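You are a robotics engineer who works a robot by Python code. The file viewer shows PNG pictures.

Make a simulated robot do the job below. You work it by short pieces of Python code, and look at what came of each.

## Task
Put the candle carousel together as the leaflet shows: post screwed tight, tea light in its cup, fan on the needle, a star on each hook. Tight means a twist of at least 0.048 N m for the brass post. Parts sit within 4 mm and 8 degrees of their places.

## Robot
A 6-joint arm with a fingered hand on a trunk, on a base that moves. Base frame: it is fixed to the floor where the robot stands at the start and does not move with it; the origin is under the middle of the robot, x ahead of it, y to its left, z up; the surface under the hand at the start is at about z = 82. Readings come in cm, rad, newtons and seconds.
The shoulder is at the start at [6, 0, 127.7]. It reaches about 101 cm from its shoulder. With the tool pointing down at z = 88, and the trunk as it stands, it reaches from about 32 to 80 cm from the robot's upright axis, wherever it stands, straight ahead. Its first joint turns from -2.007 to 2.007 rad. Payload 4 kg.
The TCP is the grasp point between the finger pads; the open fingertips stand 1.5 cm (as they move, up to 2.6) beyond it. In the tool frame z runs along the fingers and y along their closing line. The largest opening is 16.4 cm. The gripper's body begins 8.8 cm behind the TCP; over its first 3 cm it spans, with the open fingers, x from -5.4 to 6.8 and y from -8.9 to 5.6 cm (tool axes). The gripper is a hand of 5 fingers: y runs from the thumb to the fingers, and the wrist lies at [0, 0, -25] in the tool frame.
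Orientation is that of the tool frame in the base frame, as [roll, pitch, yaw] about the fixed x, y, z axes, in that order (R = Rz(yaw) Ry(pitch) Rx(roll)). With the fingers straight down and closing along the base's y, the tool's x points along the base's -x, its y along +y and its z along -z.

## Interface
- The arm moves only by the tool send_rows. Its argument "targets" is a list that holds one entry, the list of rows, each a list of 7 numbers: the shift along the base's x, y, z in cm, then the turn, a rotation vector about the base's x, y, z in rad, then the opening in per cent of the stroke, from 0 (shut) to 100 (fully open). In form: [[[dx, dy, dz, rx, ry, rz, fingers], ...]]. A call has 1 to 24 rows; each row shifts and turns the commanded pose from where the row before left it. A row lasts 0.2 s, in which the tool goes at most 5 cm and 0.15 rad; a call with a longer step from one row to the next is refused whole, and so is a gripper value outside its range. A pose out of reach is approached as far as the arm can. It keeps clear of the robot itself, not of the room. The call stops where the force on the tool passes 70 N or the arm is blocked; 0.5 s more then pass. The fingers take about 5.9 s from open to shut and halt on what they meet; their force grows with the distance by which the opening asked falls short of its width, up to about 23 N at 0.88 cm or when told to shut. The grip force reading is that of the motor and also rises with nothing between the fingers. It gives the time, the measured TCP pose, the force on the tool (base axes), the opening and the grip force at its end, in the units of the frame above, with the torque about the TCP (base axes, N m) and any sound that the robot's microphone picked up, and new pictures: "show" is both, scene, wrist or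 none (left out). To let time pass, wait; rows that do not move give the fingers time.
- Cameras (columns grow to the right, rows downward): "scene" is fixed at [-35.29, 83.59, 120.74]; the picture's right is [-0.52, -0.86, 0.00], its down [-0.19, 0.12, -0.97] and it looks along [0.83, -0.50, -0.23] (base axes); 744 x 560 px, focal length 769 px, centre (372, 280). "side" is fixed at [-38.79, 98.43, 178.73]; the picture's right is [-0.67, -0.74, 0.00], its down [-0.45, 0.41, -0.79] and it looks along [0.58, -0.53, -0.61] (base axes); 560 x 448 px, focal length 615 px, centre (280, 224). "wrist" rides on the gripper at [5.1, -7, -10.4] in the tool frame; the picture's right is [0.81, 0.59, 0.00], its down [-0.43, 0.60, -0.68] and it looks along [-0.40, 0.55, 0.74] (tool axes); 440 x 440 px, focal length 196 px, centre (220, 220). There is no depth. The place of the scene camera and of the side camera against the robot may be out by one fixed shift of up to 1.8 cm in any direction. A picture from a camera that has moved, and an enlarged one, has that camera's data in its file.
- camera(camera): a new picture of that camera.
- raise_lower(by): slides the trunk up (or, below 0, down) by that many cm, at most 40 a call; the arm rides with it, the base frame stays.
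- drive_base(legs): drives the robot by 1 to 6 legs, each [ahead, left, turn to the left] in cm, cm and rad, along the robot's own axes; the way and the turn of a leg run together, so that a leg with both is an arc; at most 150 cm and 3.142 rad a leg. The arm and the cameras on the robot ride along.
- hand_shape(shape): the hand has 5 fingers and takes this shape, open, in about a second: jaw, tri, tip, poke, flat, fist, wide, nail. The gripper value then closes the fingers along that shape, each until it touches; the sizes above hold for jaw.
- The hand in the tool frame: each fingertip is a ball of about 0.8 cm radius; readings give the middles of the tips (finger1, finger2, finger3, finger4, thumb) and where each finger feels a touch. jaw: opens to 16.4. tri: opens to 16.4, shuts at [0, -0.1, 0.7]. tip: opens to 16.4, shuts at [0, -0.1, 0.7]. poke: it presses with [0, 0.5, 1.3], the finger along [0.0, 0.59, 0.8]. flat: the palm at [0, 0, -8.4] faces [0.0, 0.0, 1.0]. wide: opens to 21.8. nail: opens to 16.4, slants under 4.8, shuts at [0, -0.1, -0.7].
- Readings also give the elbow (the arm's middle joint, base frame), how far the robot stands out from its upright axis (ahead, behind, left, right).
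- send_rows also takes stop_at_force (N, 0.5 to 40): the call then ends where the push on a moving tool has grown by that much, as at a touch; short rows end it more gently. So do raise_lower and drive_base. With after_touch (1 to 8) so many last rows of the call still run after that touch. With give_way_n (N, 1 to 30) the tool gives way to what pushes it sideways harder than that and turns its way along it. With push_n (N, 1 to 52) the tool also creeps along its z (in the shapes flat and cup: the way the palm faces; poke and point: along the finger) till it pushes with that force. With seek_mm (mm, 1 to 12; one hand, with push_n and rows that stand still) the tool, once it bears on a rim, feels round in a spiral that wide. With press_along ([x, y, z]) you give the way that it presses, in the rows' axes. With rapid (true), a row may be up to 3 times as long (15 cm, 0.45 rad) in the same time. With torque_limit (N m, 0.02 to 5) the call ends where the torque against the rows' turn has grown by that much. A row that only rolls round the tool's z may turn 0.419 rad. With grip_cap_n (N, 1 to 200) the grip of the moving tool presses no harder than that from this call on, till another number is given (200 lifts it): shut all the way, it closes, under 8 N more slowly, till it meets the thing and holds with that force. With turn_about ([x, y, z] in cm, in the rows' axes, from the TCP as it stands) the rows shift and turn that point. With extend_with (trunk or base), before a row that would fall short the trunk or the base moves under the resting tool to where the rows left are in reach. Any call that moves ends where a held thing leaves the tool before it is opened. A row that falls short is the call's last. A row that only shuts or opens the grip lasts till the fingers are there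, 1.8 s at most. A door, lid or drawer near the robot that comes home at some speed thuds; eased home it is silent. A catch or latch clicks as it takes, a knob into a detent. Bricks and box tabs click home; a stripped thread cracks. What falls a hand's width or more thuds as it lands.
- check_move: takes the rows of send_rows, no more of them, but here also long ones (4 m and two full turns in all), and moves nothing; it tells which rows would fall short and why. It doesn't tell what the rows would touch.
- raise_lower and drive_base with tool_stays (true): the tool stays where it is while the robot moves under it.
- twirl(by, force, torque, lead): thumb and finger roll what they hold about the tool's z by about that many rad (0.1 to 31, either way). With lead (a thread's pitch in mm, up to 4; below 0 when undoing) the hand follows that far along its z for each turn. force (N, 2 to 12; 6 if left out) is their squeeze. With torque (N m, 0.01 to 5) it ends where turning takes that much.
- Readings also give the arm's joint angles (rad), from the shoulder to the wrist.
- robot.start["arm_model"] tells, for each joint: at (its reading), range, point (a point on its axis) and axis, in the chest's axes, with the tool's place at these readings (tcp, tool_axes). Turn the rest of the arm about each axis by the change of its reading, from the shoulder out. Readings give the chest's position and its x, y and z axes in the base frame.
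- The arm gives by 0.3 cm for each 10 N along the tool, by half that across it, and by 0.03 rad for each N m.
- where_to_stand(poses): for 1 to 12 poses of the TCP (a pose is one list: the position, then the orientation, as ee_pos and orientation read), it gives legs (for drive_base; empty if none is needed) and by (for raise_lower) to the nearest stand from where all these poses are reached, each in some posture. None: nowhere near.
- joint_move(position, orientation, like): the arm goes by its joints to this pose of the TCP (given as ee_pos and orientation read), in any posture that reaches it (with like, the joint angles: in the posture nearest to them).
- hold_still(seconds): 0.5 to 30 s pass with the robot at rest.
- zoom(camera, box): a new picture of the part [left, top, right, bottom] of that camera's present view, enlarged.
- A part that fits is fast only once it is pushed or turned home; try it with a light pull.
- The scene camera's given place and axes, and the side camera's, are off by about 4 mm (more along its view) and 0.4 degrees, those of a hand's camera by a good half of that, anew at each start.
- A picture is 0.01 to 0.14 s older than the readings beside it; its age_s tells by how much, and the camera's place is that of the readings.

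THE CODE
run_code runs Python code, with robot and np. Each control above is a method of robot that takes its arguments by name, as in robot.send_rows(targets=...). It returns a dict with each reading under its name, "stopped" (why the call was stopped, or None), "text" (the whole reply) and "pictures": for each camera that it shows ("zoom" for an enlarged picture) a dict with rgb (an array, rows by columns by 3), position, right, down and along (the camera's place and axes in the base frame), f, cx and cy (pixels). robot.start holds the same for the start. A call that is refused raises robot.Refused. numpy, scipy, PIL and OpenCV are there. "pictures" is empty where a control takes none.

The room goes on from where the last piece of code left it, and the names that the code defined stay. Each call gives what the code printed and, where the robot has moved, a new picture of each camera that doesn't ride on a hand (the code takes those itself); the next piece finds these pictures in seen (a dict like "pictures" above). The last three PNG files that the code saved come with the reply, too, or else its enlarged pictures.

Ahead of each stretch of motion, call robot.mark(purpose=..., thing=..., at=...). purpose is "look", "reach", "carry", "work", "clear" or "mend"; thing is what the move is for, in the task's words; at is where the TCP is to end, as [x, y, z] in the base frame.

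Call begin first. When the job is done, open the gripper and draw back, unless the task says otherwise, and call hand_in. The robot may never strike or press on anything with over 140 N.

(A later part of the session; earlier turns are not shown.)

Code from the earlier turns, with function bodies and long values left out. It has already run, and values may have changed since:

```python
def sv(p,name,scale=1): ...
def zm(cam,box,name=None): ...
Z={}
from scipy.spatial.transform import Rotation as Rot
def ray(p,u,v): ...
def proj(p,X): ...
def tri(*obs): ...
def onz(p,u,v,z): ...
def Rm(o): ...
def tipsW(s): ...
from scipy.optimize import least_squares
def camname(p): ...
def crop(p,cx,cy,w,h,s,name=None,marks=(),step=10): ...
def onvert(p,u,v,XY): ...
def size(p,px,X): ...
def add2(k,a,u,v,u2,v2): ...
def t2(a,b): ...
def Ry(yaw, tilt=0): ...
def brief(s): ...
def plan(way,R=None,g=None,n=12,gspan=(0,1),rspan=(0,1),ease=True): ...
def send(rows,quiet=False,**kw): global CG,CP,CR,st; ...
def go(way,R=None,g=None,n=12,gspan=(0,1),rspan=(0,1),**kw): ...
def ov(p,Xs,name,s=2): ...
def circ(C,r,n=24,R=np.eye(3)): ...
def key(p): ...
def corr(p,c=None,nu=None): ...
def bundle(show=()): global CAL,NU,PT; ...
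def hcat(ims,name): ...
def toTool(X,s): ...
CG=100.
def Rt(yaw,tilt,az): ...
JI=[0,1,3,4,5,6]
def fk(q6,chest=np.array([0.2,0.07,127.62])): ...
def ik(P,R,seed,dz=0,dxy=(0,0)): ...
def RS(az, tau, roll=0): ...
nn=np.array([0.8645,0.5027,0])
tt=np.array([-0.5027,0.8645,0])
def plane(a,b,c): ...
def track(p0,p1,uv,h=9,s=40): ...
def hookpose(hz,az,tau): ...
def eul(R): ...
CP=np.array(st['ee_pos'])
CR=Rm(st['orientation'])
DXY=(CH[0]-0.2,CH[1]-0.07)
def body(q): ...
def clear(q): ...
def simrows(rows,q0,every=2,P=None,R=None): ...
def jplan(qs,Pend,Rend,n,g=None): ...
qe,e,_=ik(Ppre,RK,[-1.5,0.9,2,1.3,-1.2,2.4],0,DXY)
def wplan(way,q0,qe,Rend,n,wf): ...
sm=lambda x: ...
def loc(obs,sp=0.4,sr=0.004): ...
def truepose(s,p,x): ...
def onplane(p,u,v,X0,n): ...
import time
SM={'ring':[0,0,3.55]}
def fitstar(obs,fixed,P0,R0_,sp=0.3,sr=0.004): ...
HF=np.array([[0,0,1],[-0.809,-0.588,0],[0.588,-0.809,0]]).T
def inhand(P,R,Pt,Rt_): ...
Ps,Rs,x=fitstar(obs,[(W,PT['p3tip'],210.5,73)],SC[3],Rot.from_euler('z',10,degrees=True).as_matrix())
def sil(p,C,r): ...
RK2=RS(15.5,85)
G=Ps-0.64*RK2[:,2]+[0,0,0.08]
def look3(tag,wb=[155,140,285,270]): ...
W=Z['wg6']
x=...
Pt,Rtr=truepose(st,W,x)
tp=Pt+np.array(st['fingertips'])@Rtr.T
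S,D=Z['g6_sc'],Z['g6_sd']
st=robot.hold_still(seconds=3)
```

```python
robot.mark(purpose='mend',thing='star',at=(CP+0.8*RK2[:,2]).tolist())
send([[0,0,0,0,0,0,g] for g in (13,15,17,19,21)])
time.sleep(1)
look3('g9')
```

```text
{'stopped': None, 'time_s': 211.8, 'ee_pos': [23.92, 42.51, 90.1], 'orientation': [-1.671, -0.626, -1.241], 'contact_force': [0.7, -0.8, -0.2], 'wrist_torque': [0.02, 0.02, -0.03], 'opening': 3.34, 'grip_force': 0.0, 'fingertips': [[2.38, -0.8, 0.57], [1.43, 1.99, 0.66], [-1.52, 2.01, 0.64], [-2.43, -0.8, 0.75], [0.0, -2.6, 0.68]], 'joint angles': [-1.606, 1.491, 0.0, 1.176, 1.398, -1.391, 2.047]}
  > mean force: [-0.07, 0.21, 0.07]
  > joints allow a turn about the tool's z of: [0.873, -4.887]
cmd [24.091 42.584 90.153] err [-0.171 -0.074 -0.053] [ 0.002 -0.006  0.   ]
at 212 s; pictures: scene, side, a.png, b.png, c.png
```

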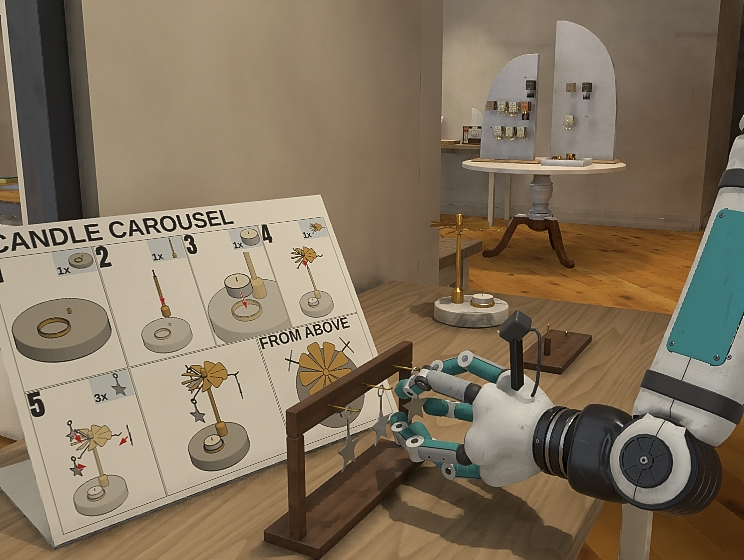

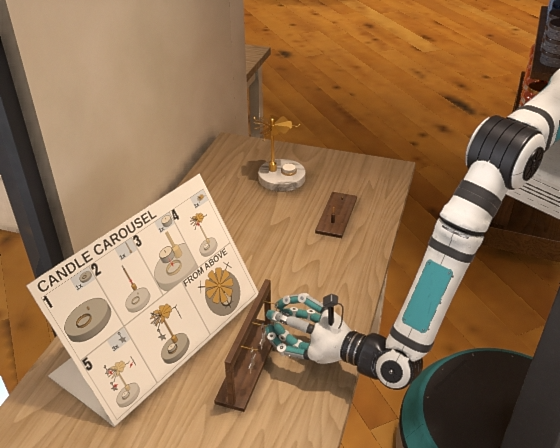

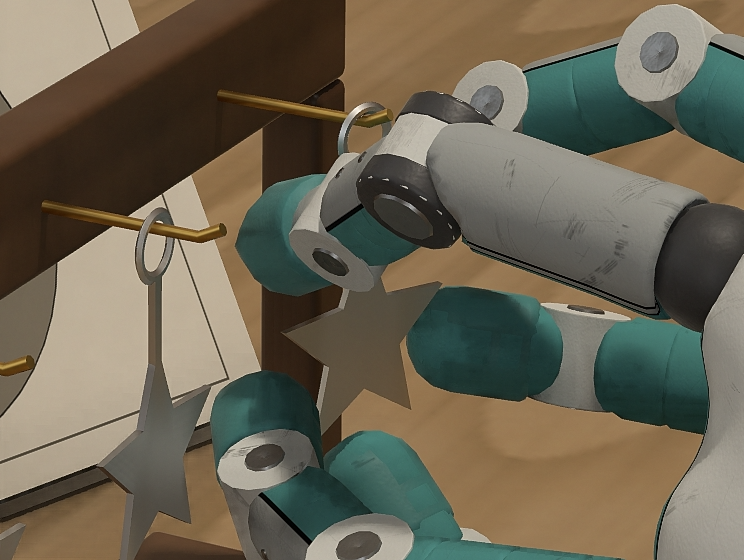

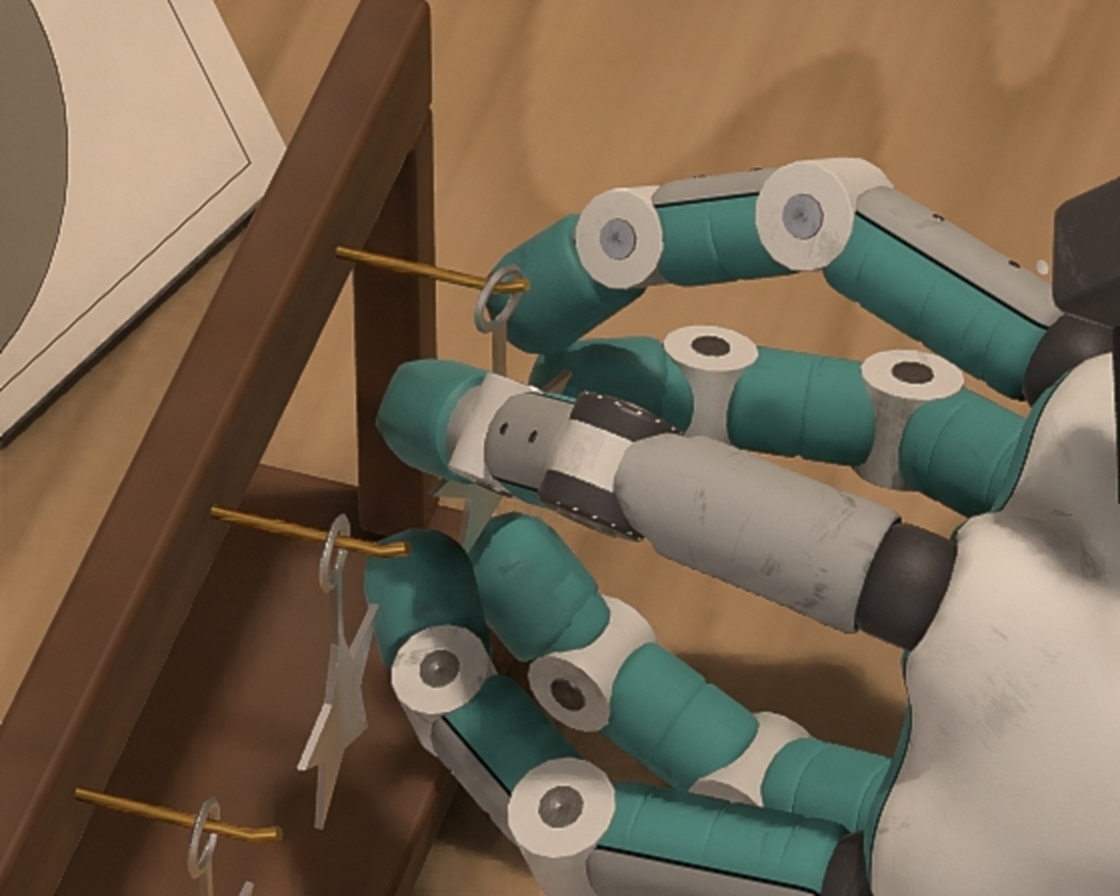

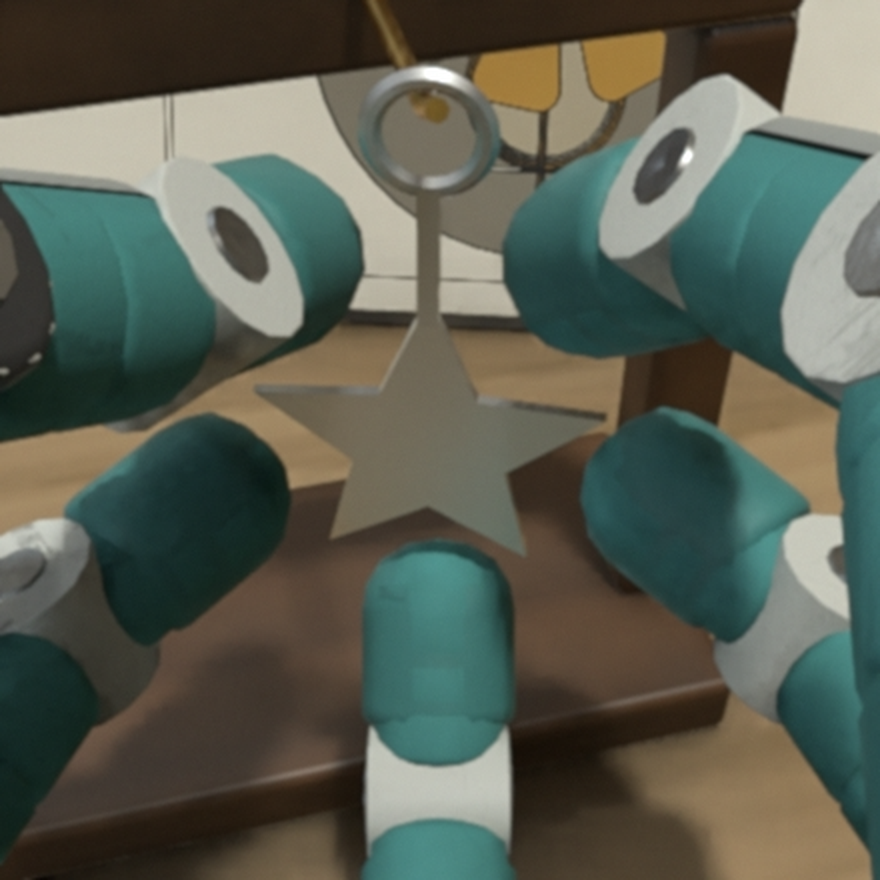

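```python
S,D,W=Z['g9_sc'],Z['g9_sd'],Z['wg9']
obs=[(S,'L',285,334),(S,'R',442,283),(S,'BR',411,410),(S,'NB',363,388),(S,'ring',365,139),(D,'ring',249,149.5),(D,'L',217,248)]+[(W,k,u/2,v/2) for k,u,v in [('ring',429,131),('L',254,391),('R',608,420),('BL',329,541),('BR',526,557),('NL',351,463),('NR',507,472),('UL',382,393),('UR',477,402),('NB',428,506)]]
Ps,Rs,x=fitstar(obs,[(W,PT['p3tip'],218,55)],Ps,Rs)
Pt,Rtr=truepose(st,W,x);print(Ps,Rot.from_matrix(Rs).as_euler('ZYX',degrees=True),Pt,inhand(Ps,Rs,Pt,Rtr))
K3=onplane(corr(S),367,121.5,PT['p3tip'],tt);print('knee',K3,[( (PT[k]-K3)@nn,(PT[k]-K3)[2]) for k in('p3tip','p3root','r3')],'ring',Ps+Rs@SM['ring']-K3)
OFFV=Pt-CP;print('vision - cmd',OFFV)
for az,tau in [(15,85),(20,70),(28,52),(30,40)]:
    R=RS(az,tau);P=K3-R@HF@[-0.15,0,3.8]-OFFV;q,e,_=ik(P,R,qe,0,DXY);print(az,tau,P,q,round(e,2),clear(q))
```

```text
res [ 0.5 -0.4 -0.2 -0.3  0.   0.2  0.9  0.7 -0.8 -0.4 -0.1 -0.7 -0.6 -0.6
  0.5  2.  -1.4  0.2  0.5 -0.2  0.3 -0.4  0.8  0.1  0.4 -1.4 -0.8  0.4
 -1.7  0.2  0.8 -0.4  0.1 -0.   0.5 -0.7] hand off [ 0.227 -0.137  0.069  0.002 -0.002 -0.   ]
[24.876 42.554 90.135] [9.397 0.506 0.783] [24.165 42.393 90.192] (array([ 0.73 , -0.035,  0.   ]), array([-6.128, -3.991,  1.157]))
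knee [24.82  42.523 94.016] [(np.float64(-0.4032401061449032), np.float64(0.18112834313663484)), (np.float64(2.7391914621743663), np.float64(0.0006975323944828915)), (np.float64(0.767748294305847), np.float64(-0.30372714344265717))] ring [ 0.095 -0.012 -0.332]
vision - cmd [ 0.074 -0.191  0.038]
15 85 [24.569 42.668 90.178] [-1.599  1.503  1.15   1.405 -1.384  2.029] 0.0 {'leaf': 12.4, 'rack': 1.0, 'fan': 51.5, 'stand': 37.7, 'table': 2.3}
20 70 [23.656 42.319 90.355] [-1.581  1.291  1.405  1.421 -1.111  2.042] 0.0 {'leaf': 13.4, 'rack': 1.6, 'fan': 51.5, 'stand': 37.6, 'table': 3.5}
28 52 [22.783 41.672 90.89 ] [-1.511  1.08   1.608  1.425 -0.746  1.93 ] 0.0 {'leaf': 14.5, 'rack': 2.1, 'fan': 50.9, 'stand': 37.1, 'table': 5.1}
30 40 [22.307 41.307 91.419] [-1.457  0.995  1.624  1.672 -0.545  1.628] 0.0 {'leaf': 15.2, 'rack': 2.2, 'fan': 50.6, 'stand': 37.1, 'table': 6.0}
at 212 s; pictures: none, as the robot has not moved
```

```python
d=1.08*np.array([np.cos(0.27),np.sin(0.27),0])+[0,0,-0.06]
rows=plan([CP+d],None,17,n=4)+[[0,0,0,0,0,0,g] for g in (15,13,11,9,9)]
send(rows,grip_cap_n=3)
look3('g10')
```

```text
{'stopped': None, 'time_s': 215.2, 'ee_pos': [25.11, 42.75, 90.19], 'orientation': [-1.671, -0.626, -1.241], 'contact_force': [0.2, 0.0, 0.3], 'wrist_torque': [-0.01, -0.03, 0.01], 'opening': 1.64, 'grip_force': 0.0, 'fingertips': [[1.31, -0.44, 0.51], [0.8, 1.03, 0.52], [-0.76, 0.99, 0.48], [-1.26, -0.43, 0.47], [-0.01, -1.42, 0.58]], 'joint angles': [-1.587, 1.497, 0.0, 1.162, 1.382, -1.381, 2.04]}
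  > mean force: [-0.08, 0.03, -0.15]
  > joints allow a turn about the tool's z of: [0.873, -4.887]
cmd [25.132 42.872 90.093] err [-0.022 -0.122  0.097] [ 0.002 -0.006  0.   ]
at 215 s; pictures: scene, side, a.png, b.png, c.png
```

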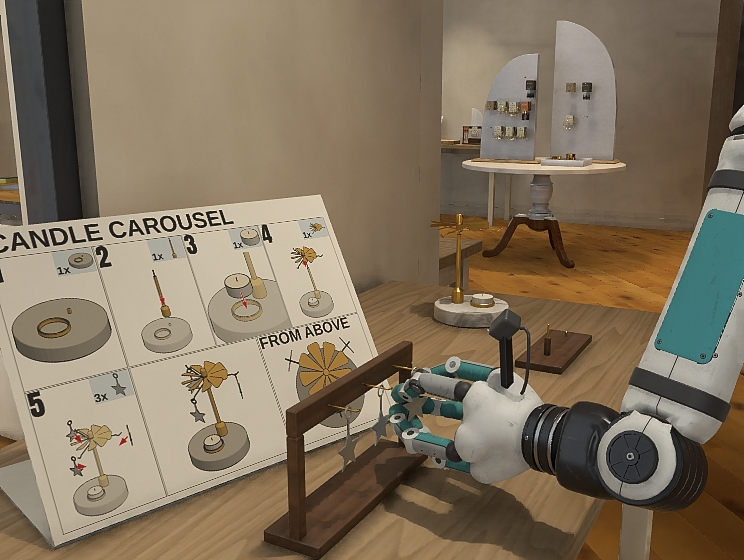

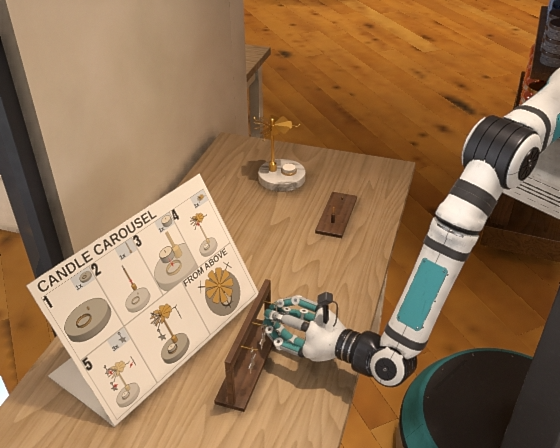

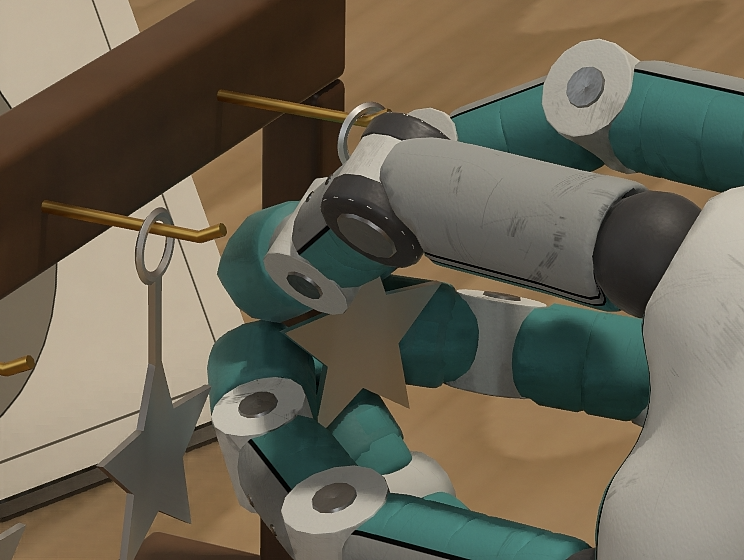

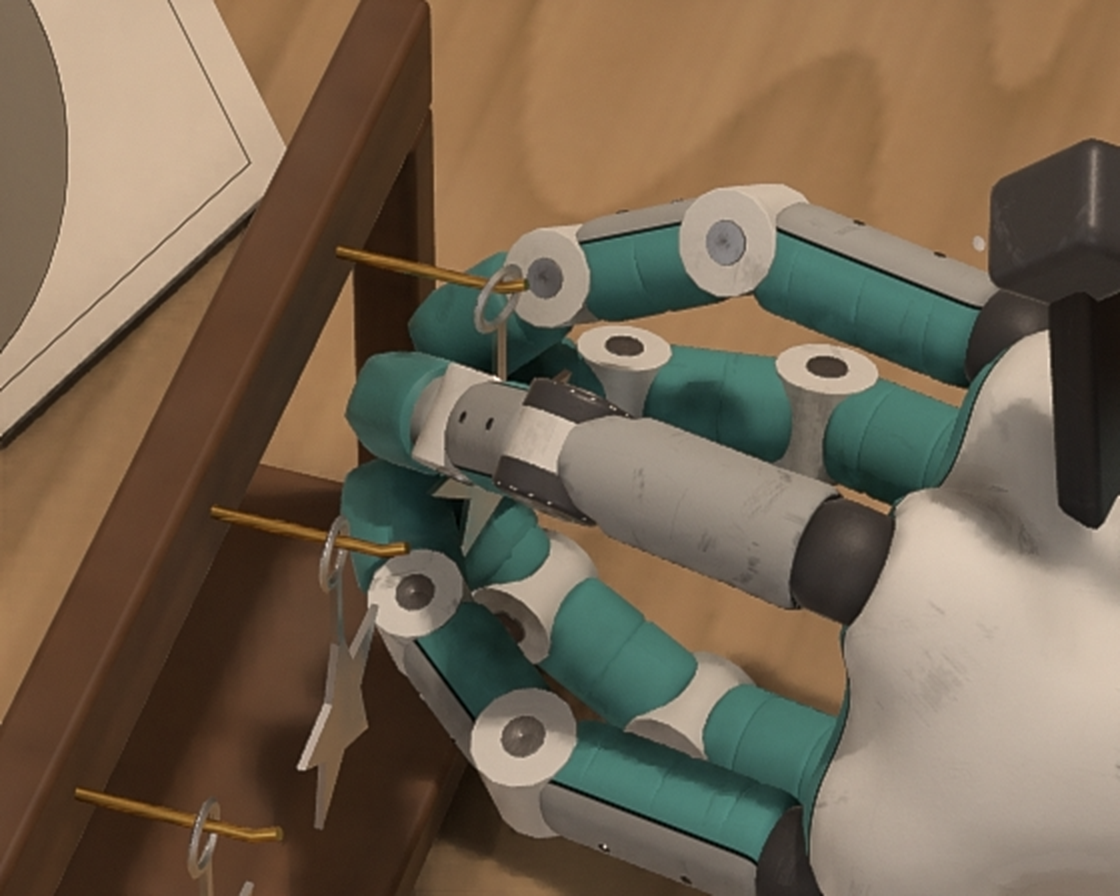

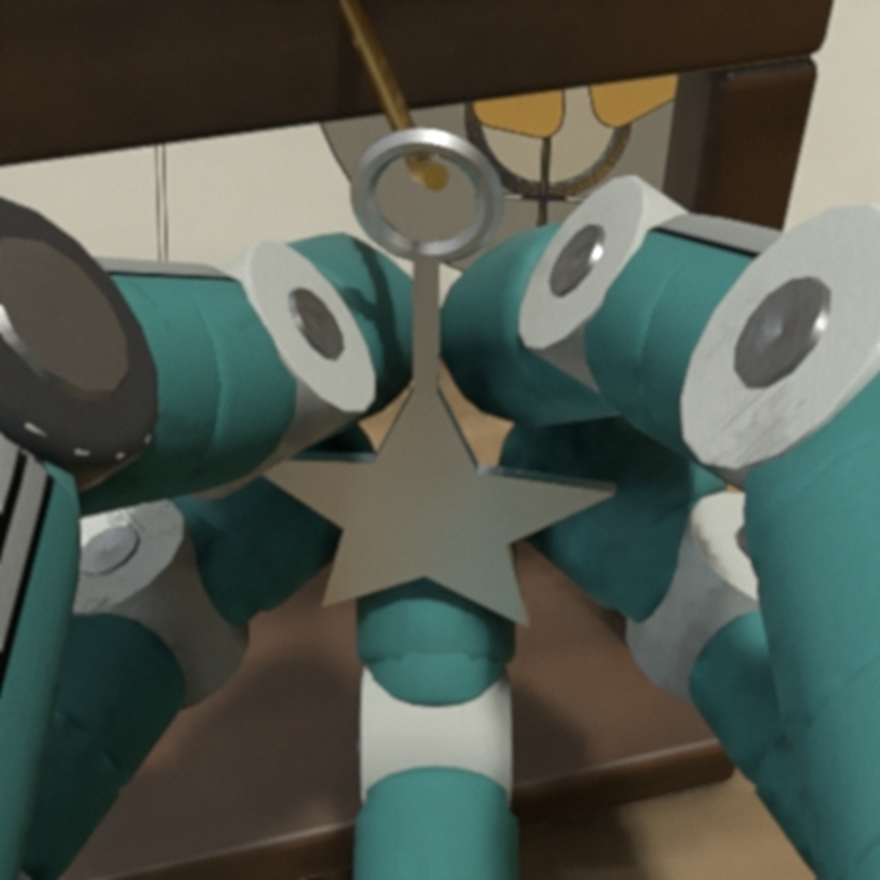

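```python
def pivot(Kv,h1,az0,tau0,az1,tau1,n,g=None,K1=None):
    # keep world point Kv (vision frame) at hand-frame place going from its present value to h1
    h0=(CR@HF).T@(Kv-OFFV-CP);P=CP.copy();R=CR.copy();rows=[];K1=Kv if K1 is None else K1;g=CG if g is None else g
    for i in range(1,n+1):
        s=sm(i/n);Rn=RS(az0+(az1-az0)*s,tau0+(tau1-tau0)*s);Pn=Kv+(K1-Kv)*s-OFFV-Rn@HF@(h0+(np.array(h1)-h0)*s)
        rows.append([*map(float,Pn-P),*map(float,Rot.from_matrix(Rn@R.T).as_rotvec()),float(g)]);P,R=Pn,Rn
    print('h0',h0,'end',P);return rows,P
rows,P=pivot(K3,[-0.42,0,3.62],15.5,85,26,52,14)
robot.mark(purpose='carry',thing='star',at=P.tolist())
send(rows)
look3('g11')
```

```text
h0 [-0.752 -0.048  3.833] end [23.039 41.883 90.866]
{'stopped': None, 'time_s': 218.6, 'ee_pos': [23.04, 41.75, 90.82], 'orientation': [-2.336, -0.485, -0.697], 'contact_force': [-0.1, -0.3, -0.2], 'wrist_torque': [0.01, -0.02, 0.0], 'opening': 1.37, 'grip_force': 0.2, 'fingertips': [[1.4, -0.57, 0.65], [0.95, 1.2, 0.75], [-0.87, 1.22, 0.57], [-1.38, -0.39, 0.71], [0.05, -1.47, 0.68]], 'joint angles': [-1.513, 1.082, 0.0, 1.592, 1.464, -0.766, 1.915]}
  > joints allow a turn about the tool's z of: [1.047, -4.887]
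cmd [23.039 41.883 90.866] err [ 0.001 -0.133 -0.046] [-0.    -0.004  0.001]
at 219 s; pictures: scene, side, a.png, b.png, c.png
```

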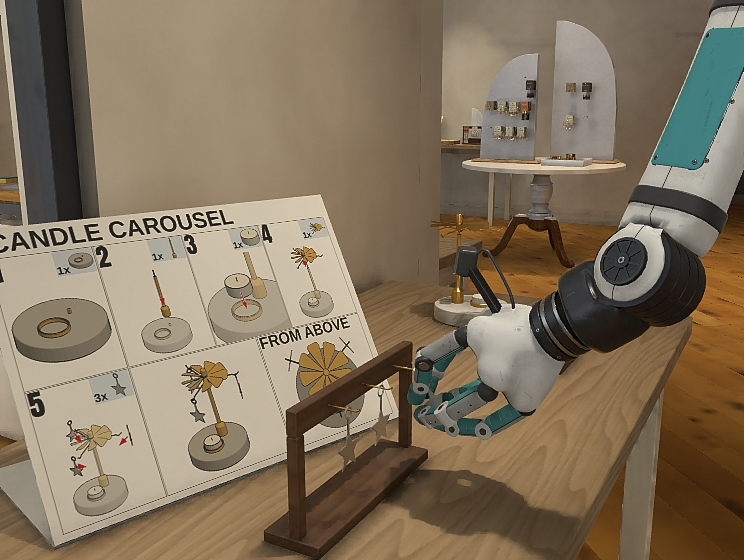

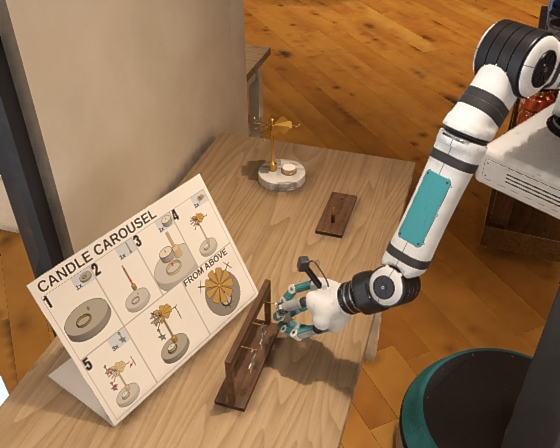

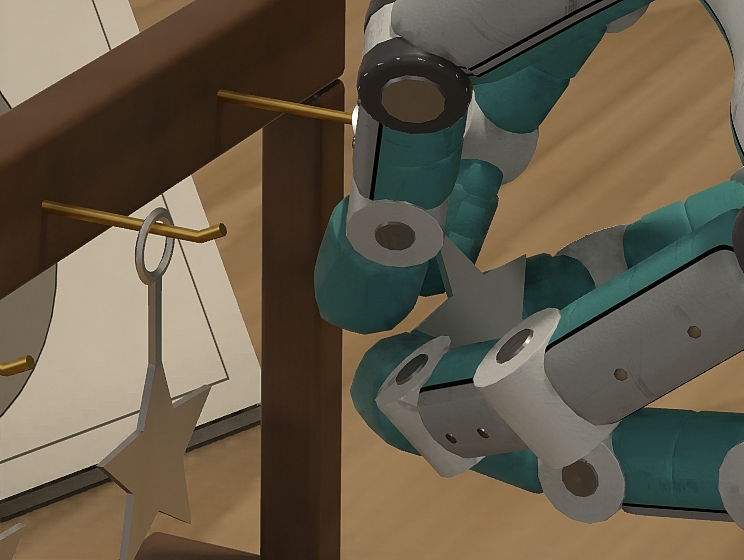

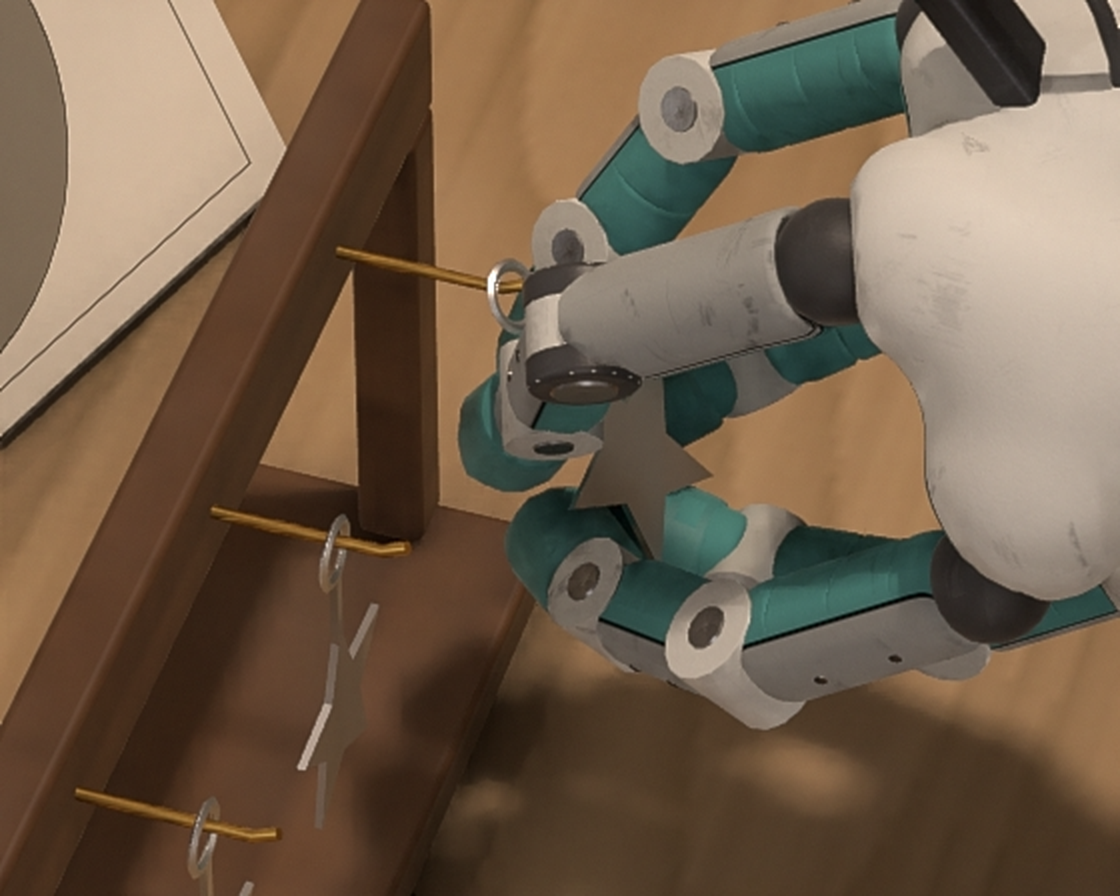

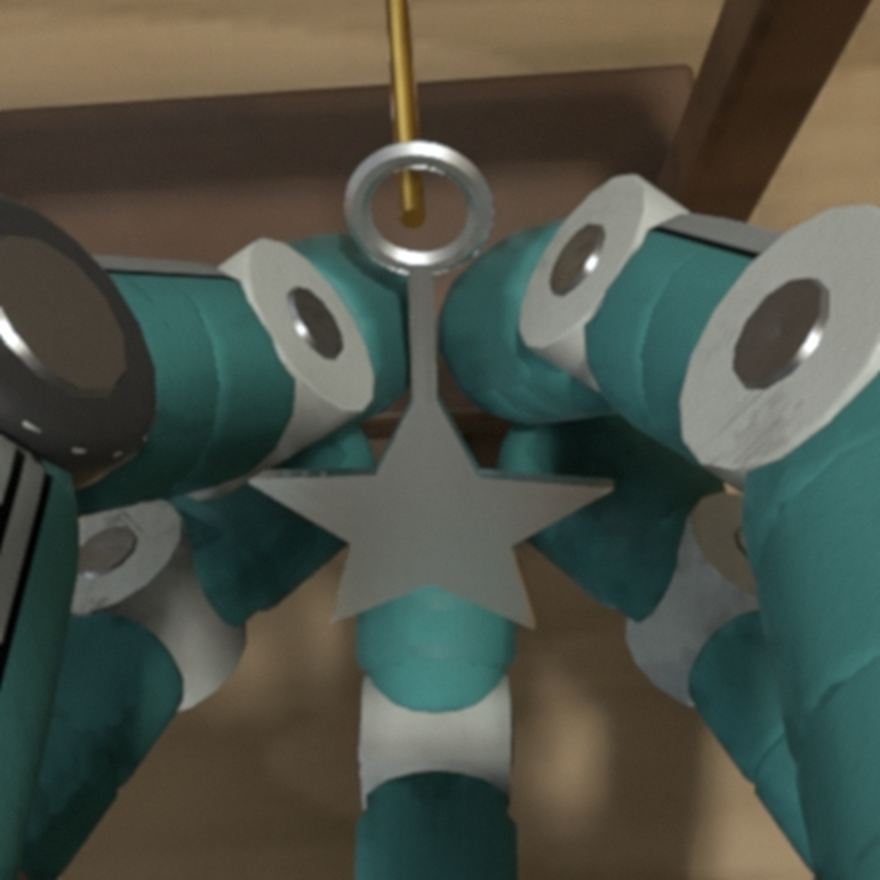

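```python
st=robot.hold_still(seconds=2)
look3('g12')
for k,u,v in [('ring',419,209),('BL',331,624),('BR',536,630),('R',613,490)]:
    print(k,track(Z['wg11'],Z['wg12'],(u/2,v/2),h=20 if k!='ring' else 40,s=60),(u/2,v/2))
def fithand(W,pts,s):
    q=corr(W,None,{});P=np.array(s['ee_pos']);R=Rm(s['orientation'])@HF
    def f(x):
        Rr=Rot.from_euler('ZYX',x[3:],degrees=True).as_matrix()
        return np.concatenate([proj(q,P+R@(x[:3]+Rr@SM[k]))-[u/2,v/2] for k,u,v in pts]+[[x[2]/0.1]])
    o=least_squares(f,[-0.3,0,0,0,0,0]);Rr=Rot.from_euler('ZYX',o.x[3:],degrees=True).as_matrix()
    print('star in hand',o.x,'ring',o.x[:3]+Rr@SM['ring'],'res',o.fun.round(1));return o.x[:3]+Rr@SM['ring'],Rr
RH,_=fithand(Z['wg11'],[('ring',419,209),('L',249,483),('R',614,490),('BL',331,624),('BR',536,630),('NL',348,543),('NR',513,546),('UL',374,478),('UR',480,478),('NB',433,587)],st)
```

```text
ring (array([211.  , 104.25]), 0.9927753210067749) (209.5, 104.5)
BL (array([165.5 , 311.75]), 0.9845190644264221) (165.5, 312.0)
BR (array([268.25, 314.5 ]), 0.9945268630981445) (268.0, 315.0)
R (array([307. , 244.5]), 0.9933921694755554) (306.5, 245.0)
star in hand [-0.433 -0.064 -0.243 -2.666 -2.506 -0.799] ring [-0.586 -0.007  3.303] res [-0.   1.2 -2.9 -1.2  1.1 -1.  -0.   0.9  0.7  0.5  1.4  0.6 -1.   0.9
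  1.  -1.4  0.2 -0.3 -0.4 -0.7 -2.4]
at 221 s; pictures: scene, side, a.png, b.png, c.png
```

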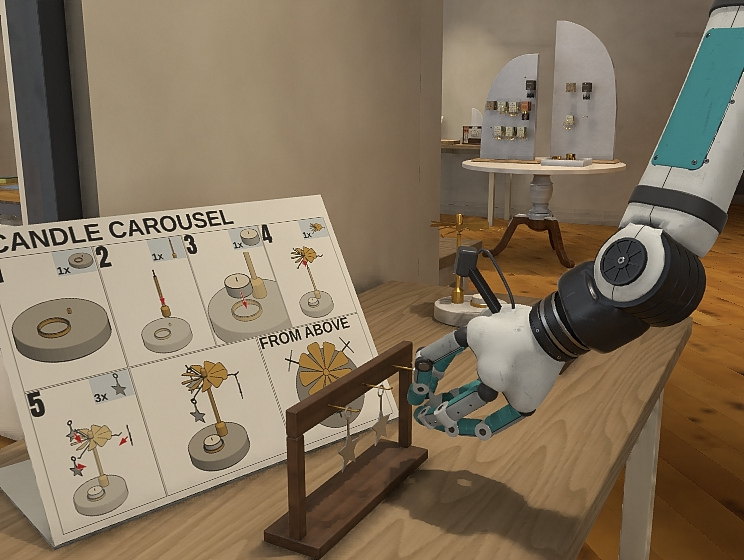

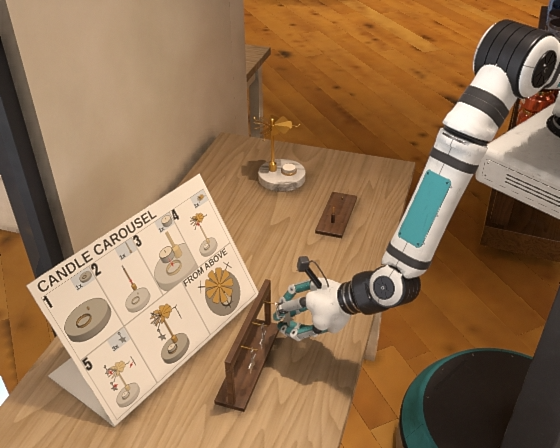

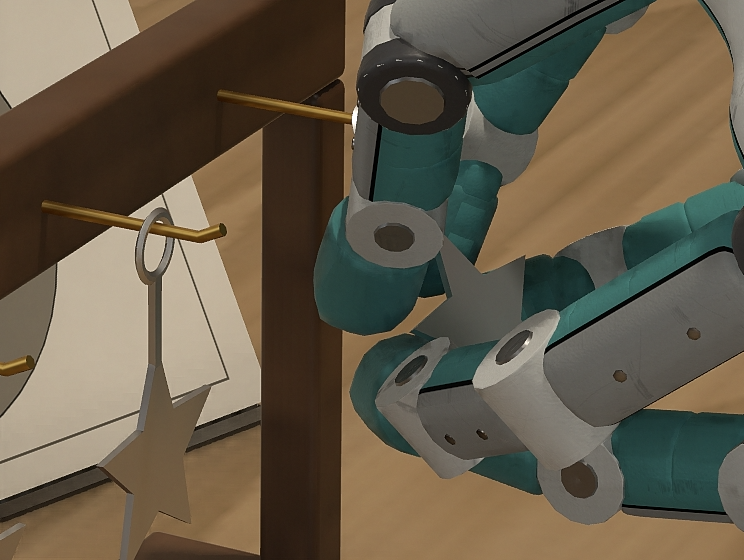

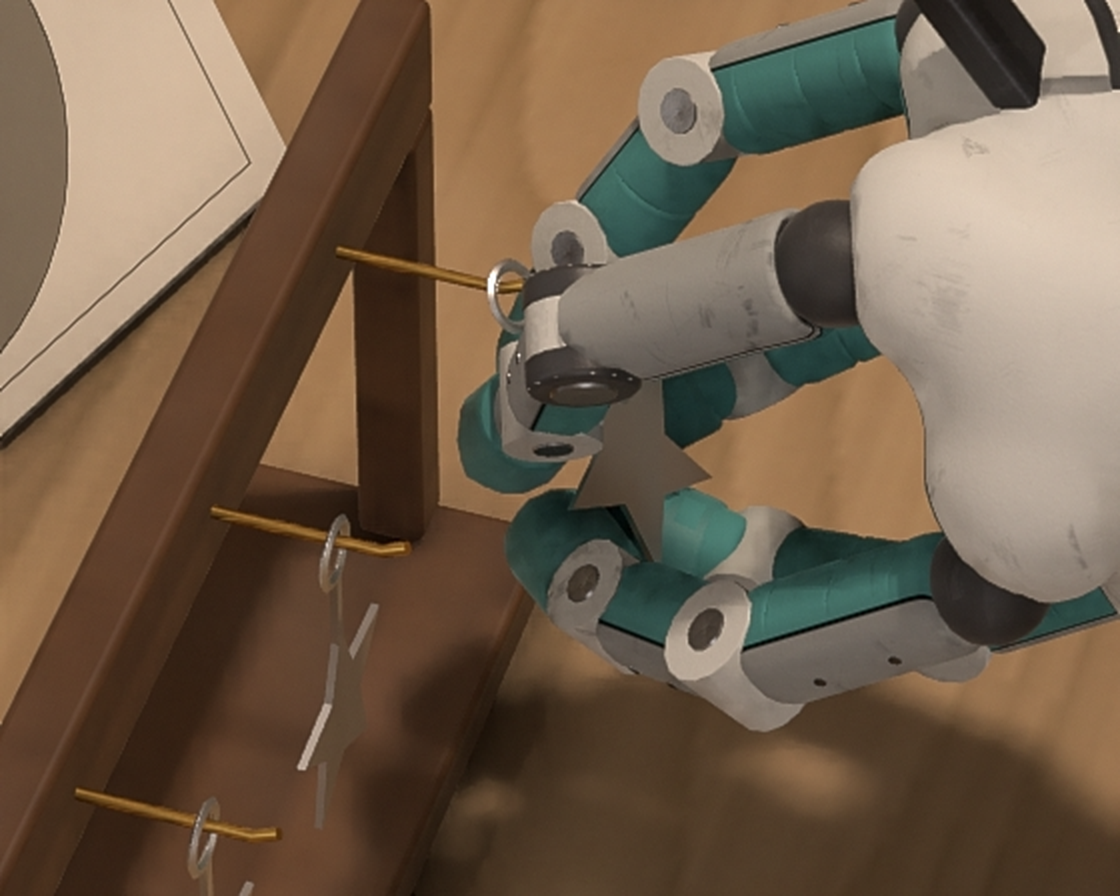

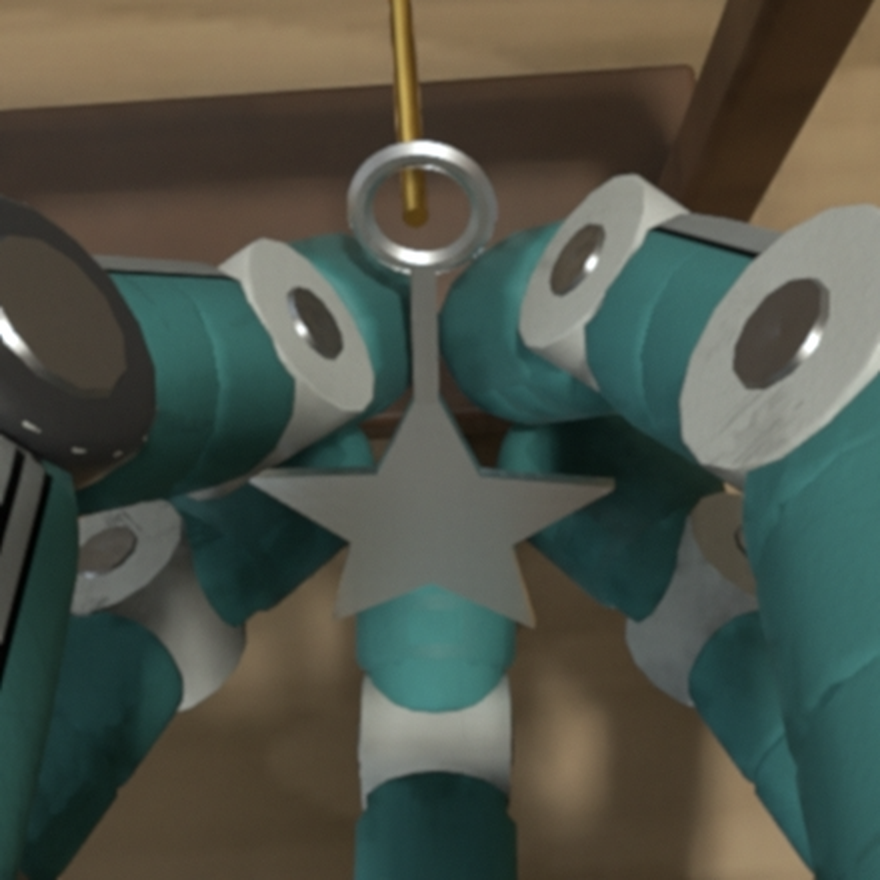

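```python
h=(CR@HF).T@(K3-OFFV-CP)
rows,P=pivot(K3,h,26,52,26,45,8,K1=K3-1.5*nn+[0,0,1.25])
robot.mark(purpose='carry',thing='star',at=P.tolist())
send(rows)
Z['g13_sc']=zm('scene',[365,340,489,433],'a.png')
Z['g13_sd']=zm('side',[235,280,328,355]);sv(Z['g13_sd'],'b.png',2)
Z['wg13']=zm('wrist',[155,140,285,270]);sv(Z['wg13'],'c.png',2)
```

```text
h0 [-0.42   0.     3.621] end [21.414 40.969 92.37 ]
{'stopped': None, 'time_s': 222.5, 'ee_pos': [21.4, 40.9, 92.52], 'orientation': [-2.461, -0.431, -0.647], 'contact_force': [-0.1, 0.2, -0.9], 'wrist_torque': [-0.01, 0.01, -0.02], 'opening': 1.37, 'grip_force': 0.0, 'fingertips': [[1.4, -0.57, 0.65], [0.95, 1.2, 0.75], [-0.87, 1.22, 0.57], [-1.38, -0.39, 0.71], [0.05, -1.47, 0.68]], 'joint angles': [-1.508, 0.991, 0.0, 1.637, 1.639, -0.667, 1.754]}
  > joints allow a turn about the tool's z of: [1.222, -4.712]
cmd [21.414 40.969 92.37 ] err [-0.014 -0.069  0.15 ] [-0.001 -0.002 -0.004]
at 223 s; pictures: scene, side, a.png, b.png, c.png
```

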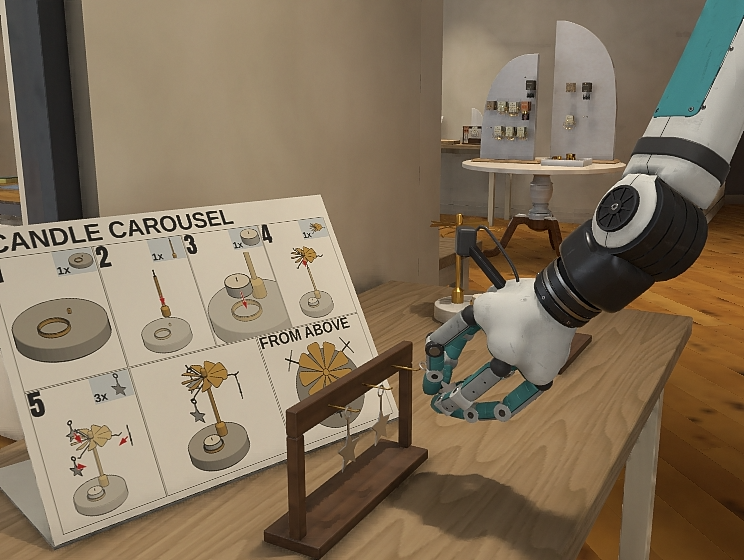

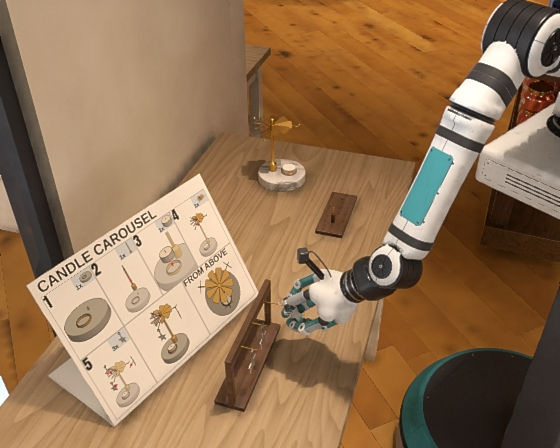

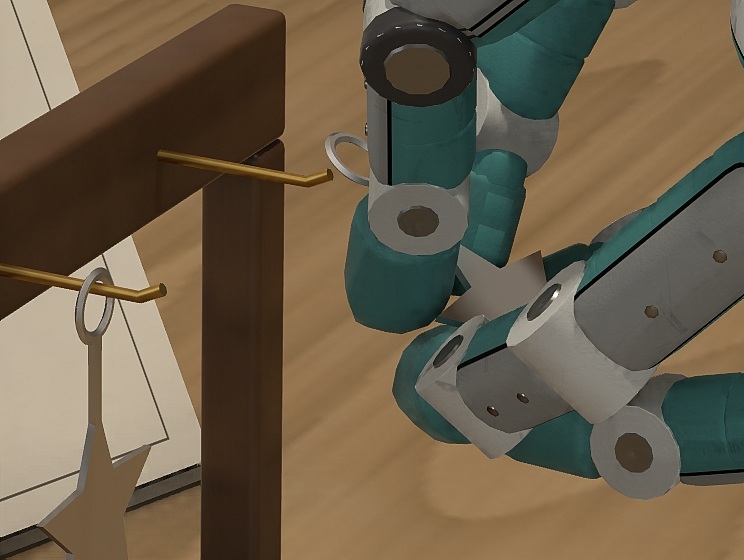

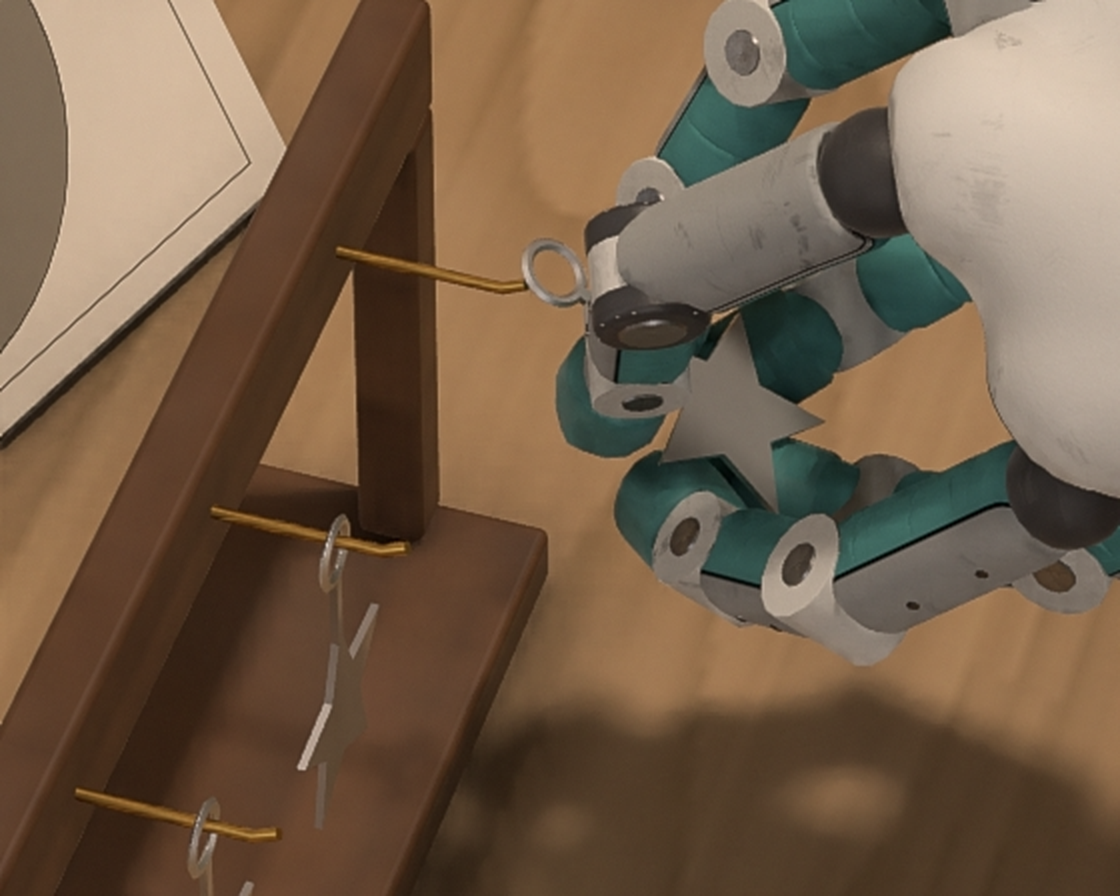

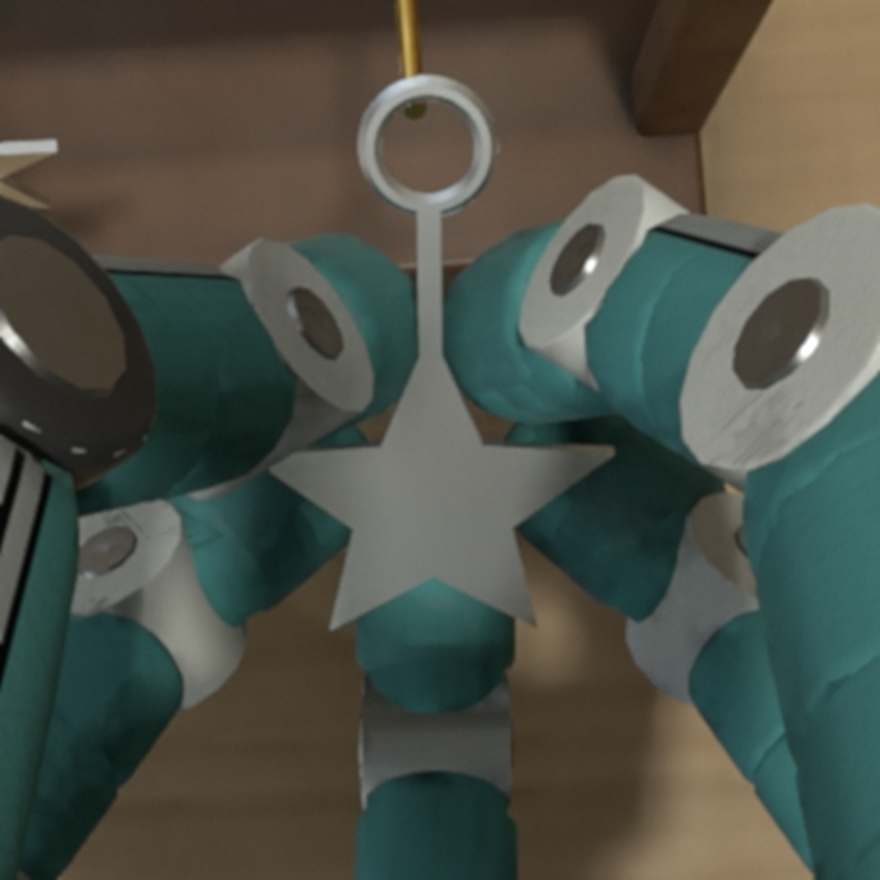

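```python
S,D,W=Z['g13_sc'],Z['g13_sd'],Z['wg13']
wp=[('ring',426.5,144),('R',617,450),('BL',329,632),('BR',539,628),('NL',352,527),('NR',516,526),('UL',379,448),('UR',484,445),('NB',434,577)]
obs=[(D,'ring',277,136),(D,'L',331,231.5),(D,'BR',412.5,211),(D,'NB',386,218.5),(D,'NR',380,192),(S,'R',541,251)]+[(W,k,u/2,v/2) for k,u,v in wp]
Ps,Rs,x=fitstar(obs,[(W,PT['p3tip'],207.5,54)],CP,CR@HF)
Pt,Rtr=truepose(st,W,x);print(inhand(Ps,Rs,Pt,Rtr),Pt-CP)
RH=(Rtr@HF).T@(Ps+Rs@SM['ring']-Pt);print('ring in hand',RH)
fithand(W,wp,st)
def t3(S,D,a,b): return tri((corr(S),*a),(corr(D),b[0]/2,b[1]/2))[0]
S,D=Z['f6_sc'],Z['f6_sd']
AX=np.array([71.52,1.65,0])
HA=t3(S,D,(248,298),(445,546));VA=t3(S,D,(260,316),(459,551));HB=t3(S,D,(615,258),(890,351));VB=t3(S,D,(586,279),(853,379))
def pol(X): d=X-AX;return round(np.hypot(*d[:2]),2),round(np.degrees(np.arctan2(d[1],d[0]))%360,1),round(X[2],2)
print([pol(X) for X in (HA,VA,HB,VB)])
qn=np.array(st['joint angles'])[JI]
def ringpose(X,az,tau): R=RS(az,tau);return X-R@HF@RH,R
def wire(hz,el=37): a=np.radians(hz);e=np.radians(el);return np.array([np.cos(a)*np.cos(e),np.sin(a)*np.cos(e),np.sin(e)])
for az,tau in [(-61,58),(-55,58),(-50,58),(-50,78),(-45,78)]:
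    P,R=ringpose(HA,az,tau);q,e,_=ik(P,R,[-0.7,1.2,1,2,-1.2,1.5],0,DXY);print(az,tau,P,q,round(e,2),clear(q))
```

```text
res [ 0.5  0.6 -0.2 -0.9  0.6 -1.3 -0.8  1.6 -0.5 -0.1 -1.  -0.5  0.6  1.5
 -0.2  0.4  0.2  0.1  0.3  0.4  0.4  1.1 -1.3  0.4  0.7 -1.6 -0.2 -0.9
 -0.1 -0.1 -0.3 -1.4] hand off [ 0.216 -0.111 -0.006  0.    -0.    -0.001]
(array([-0.108, -0.001, -0.144]), array([ 1.212, 11.002, -0.056])) [ 0.204 -0.178  0.145]
ring in hand [0.57  0.016 3.342]
star in hand [-0.229 -0.    -0.038  1.416  9.487 -0.127] ring [0.355 0.022 3.464] res [ 0.   0.6  0.8  0.2 -0.3 -0.   0.8 -0.1 -0.2  1.3 -0.9  0.3  0.1 -1.3
 -0.1 -0.8 -0.2 -0.2 -0.4]
[(np.float64(7.53), np.float64(119.4), np.float64(98.43)), (np.float64(6.56), np.float64(119.0), np.float64(97.77)), (np.float64(7.61), np.float64(238.7), np.float64(98.45)), (np.float64(6.78), np.float64(238.9), np.float64(97.83))]
-61 58 [66.722 10.172 95.898] [-0.743  1.471  0.648  2.158 -1.414  1.526] 1.78 {'leaf': 4.2, 'rack': 24.5, 'fan': -1.0, 'stand': 17.1, 'table': 9.9}
-55 58 [66.523 10.046 95.898] [-0.754  1.464  0.675  2.119 -1.387  1.499] 0.0 {'leaf': 3.7, 'rack': 23.5, 'fan': -0.6, 'stand': 17.4, 'table': 9.8}
-50 58 [66.367  9.925 95.898] [-0.757  1.371  0.863  2.058 -1.281  1.548] 0.0 {'leaf': 4.9, 'rack': 22.8, 'fan': -0.6, 'stand': 16.9, 'table': 9.8}
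-50 78 [67.012  9.157 95.28 ] [-0.778  1.506  0.809  1.774 -1.414  1.686] 2.34 {'leaf': 4.3, 'rack': 18.4, 'fan': -1.2, 'stand': 15.4, 'table': 8.1}
-45 78 [66.932  9.083 95.28 ] [-0.788  1.509  0.831  1.724 -1.414  1.7  ] 0.44 {'leaf': 4.1, 'rack': 17.5, 'fan': -0.7, 'stand': 15.1, 'table': 7.9}
at 223 s; pictures: none, as the robot has not moved
```

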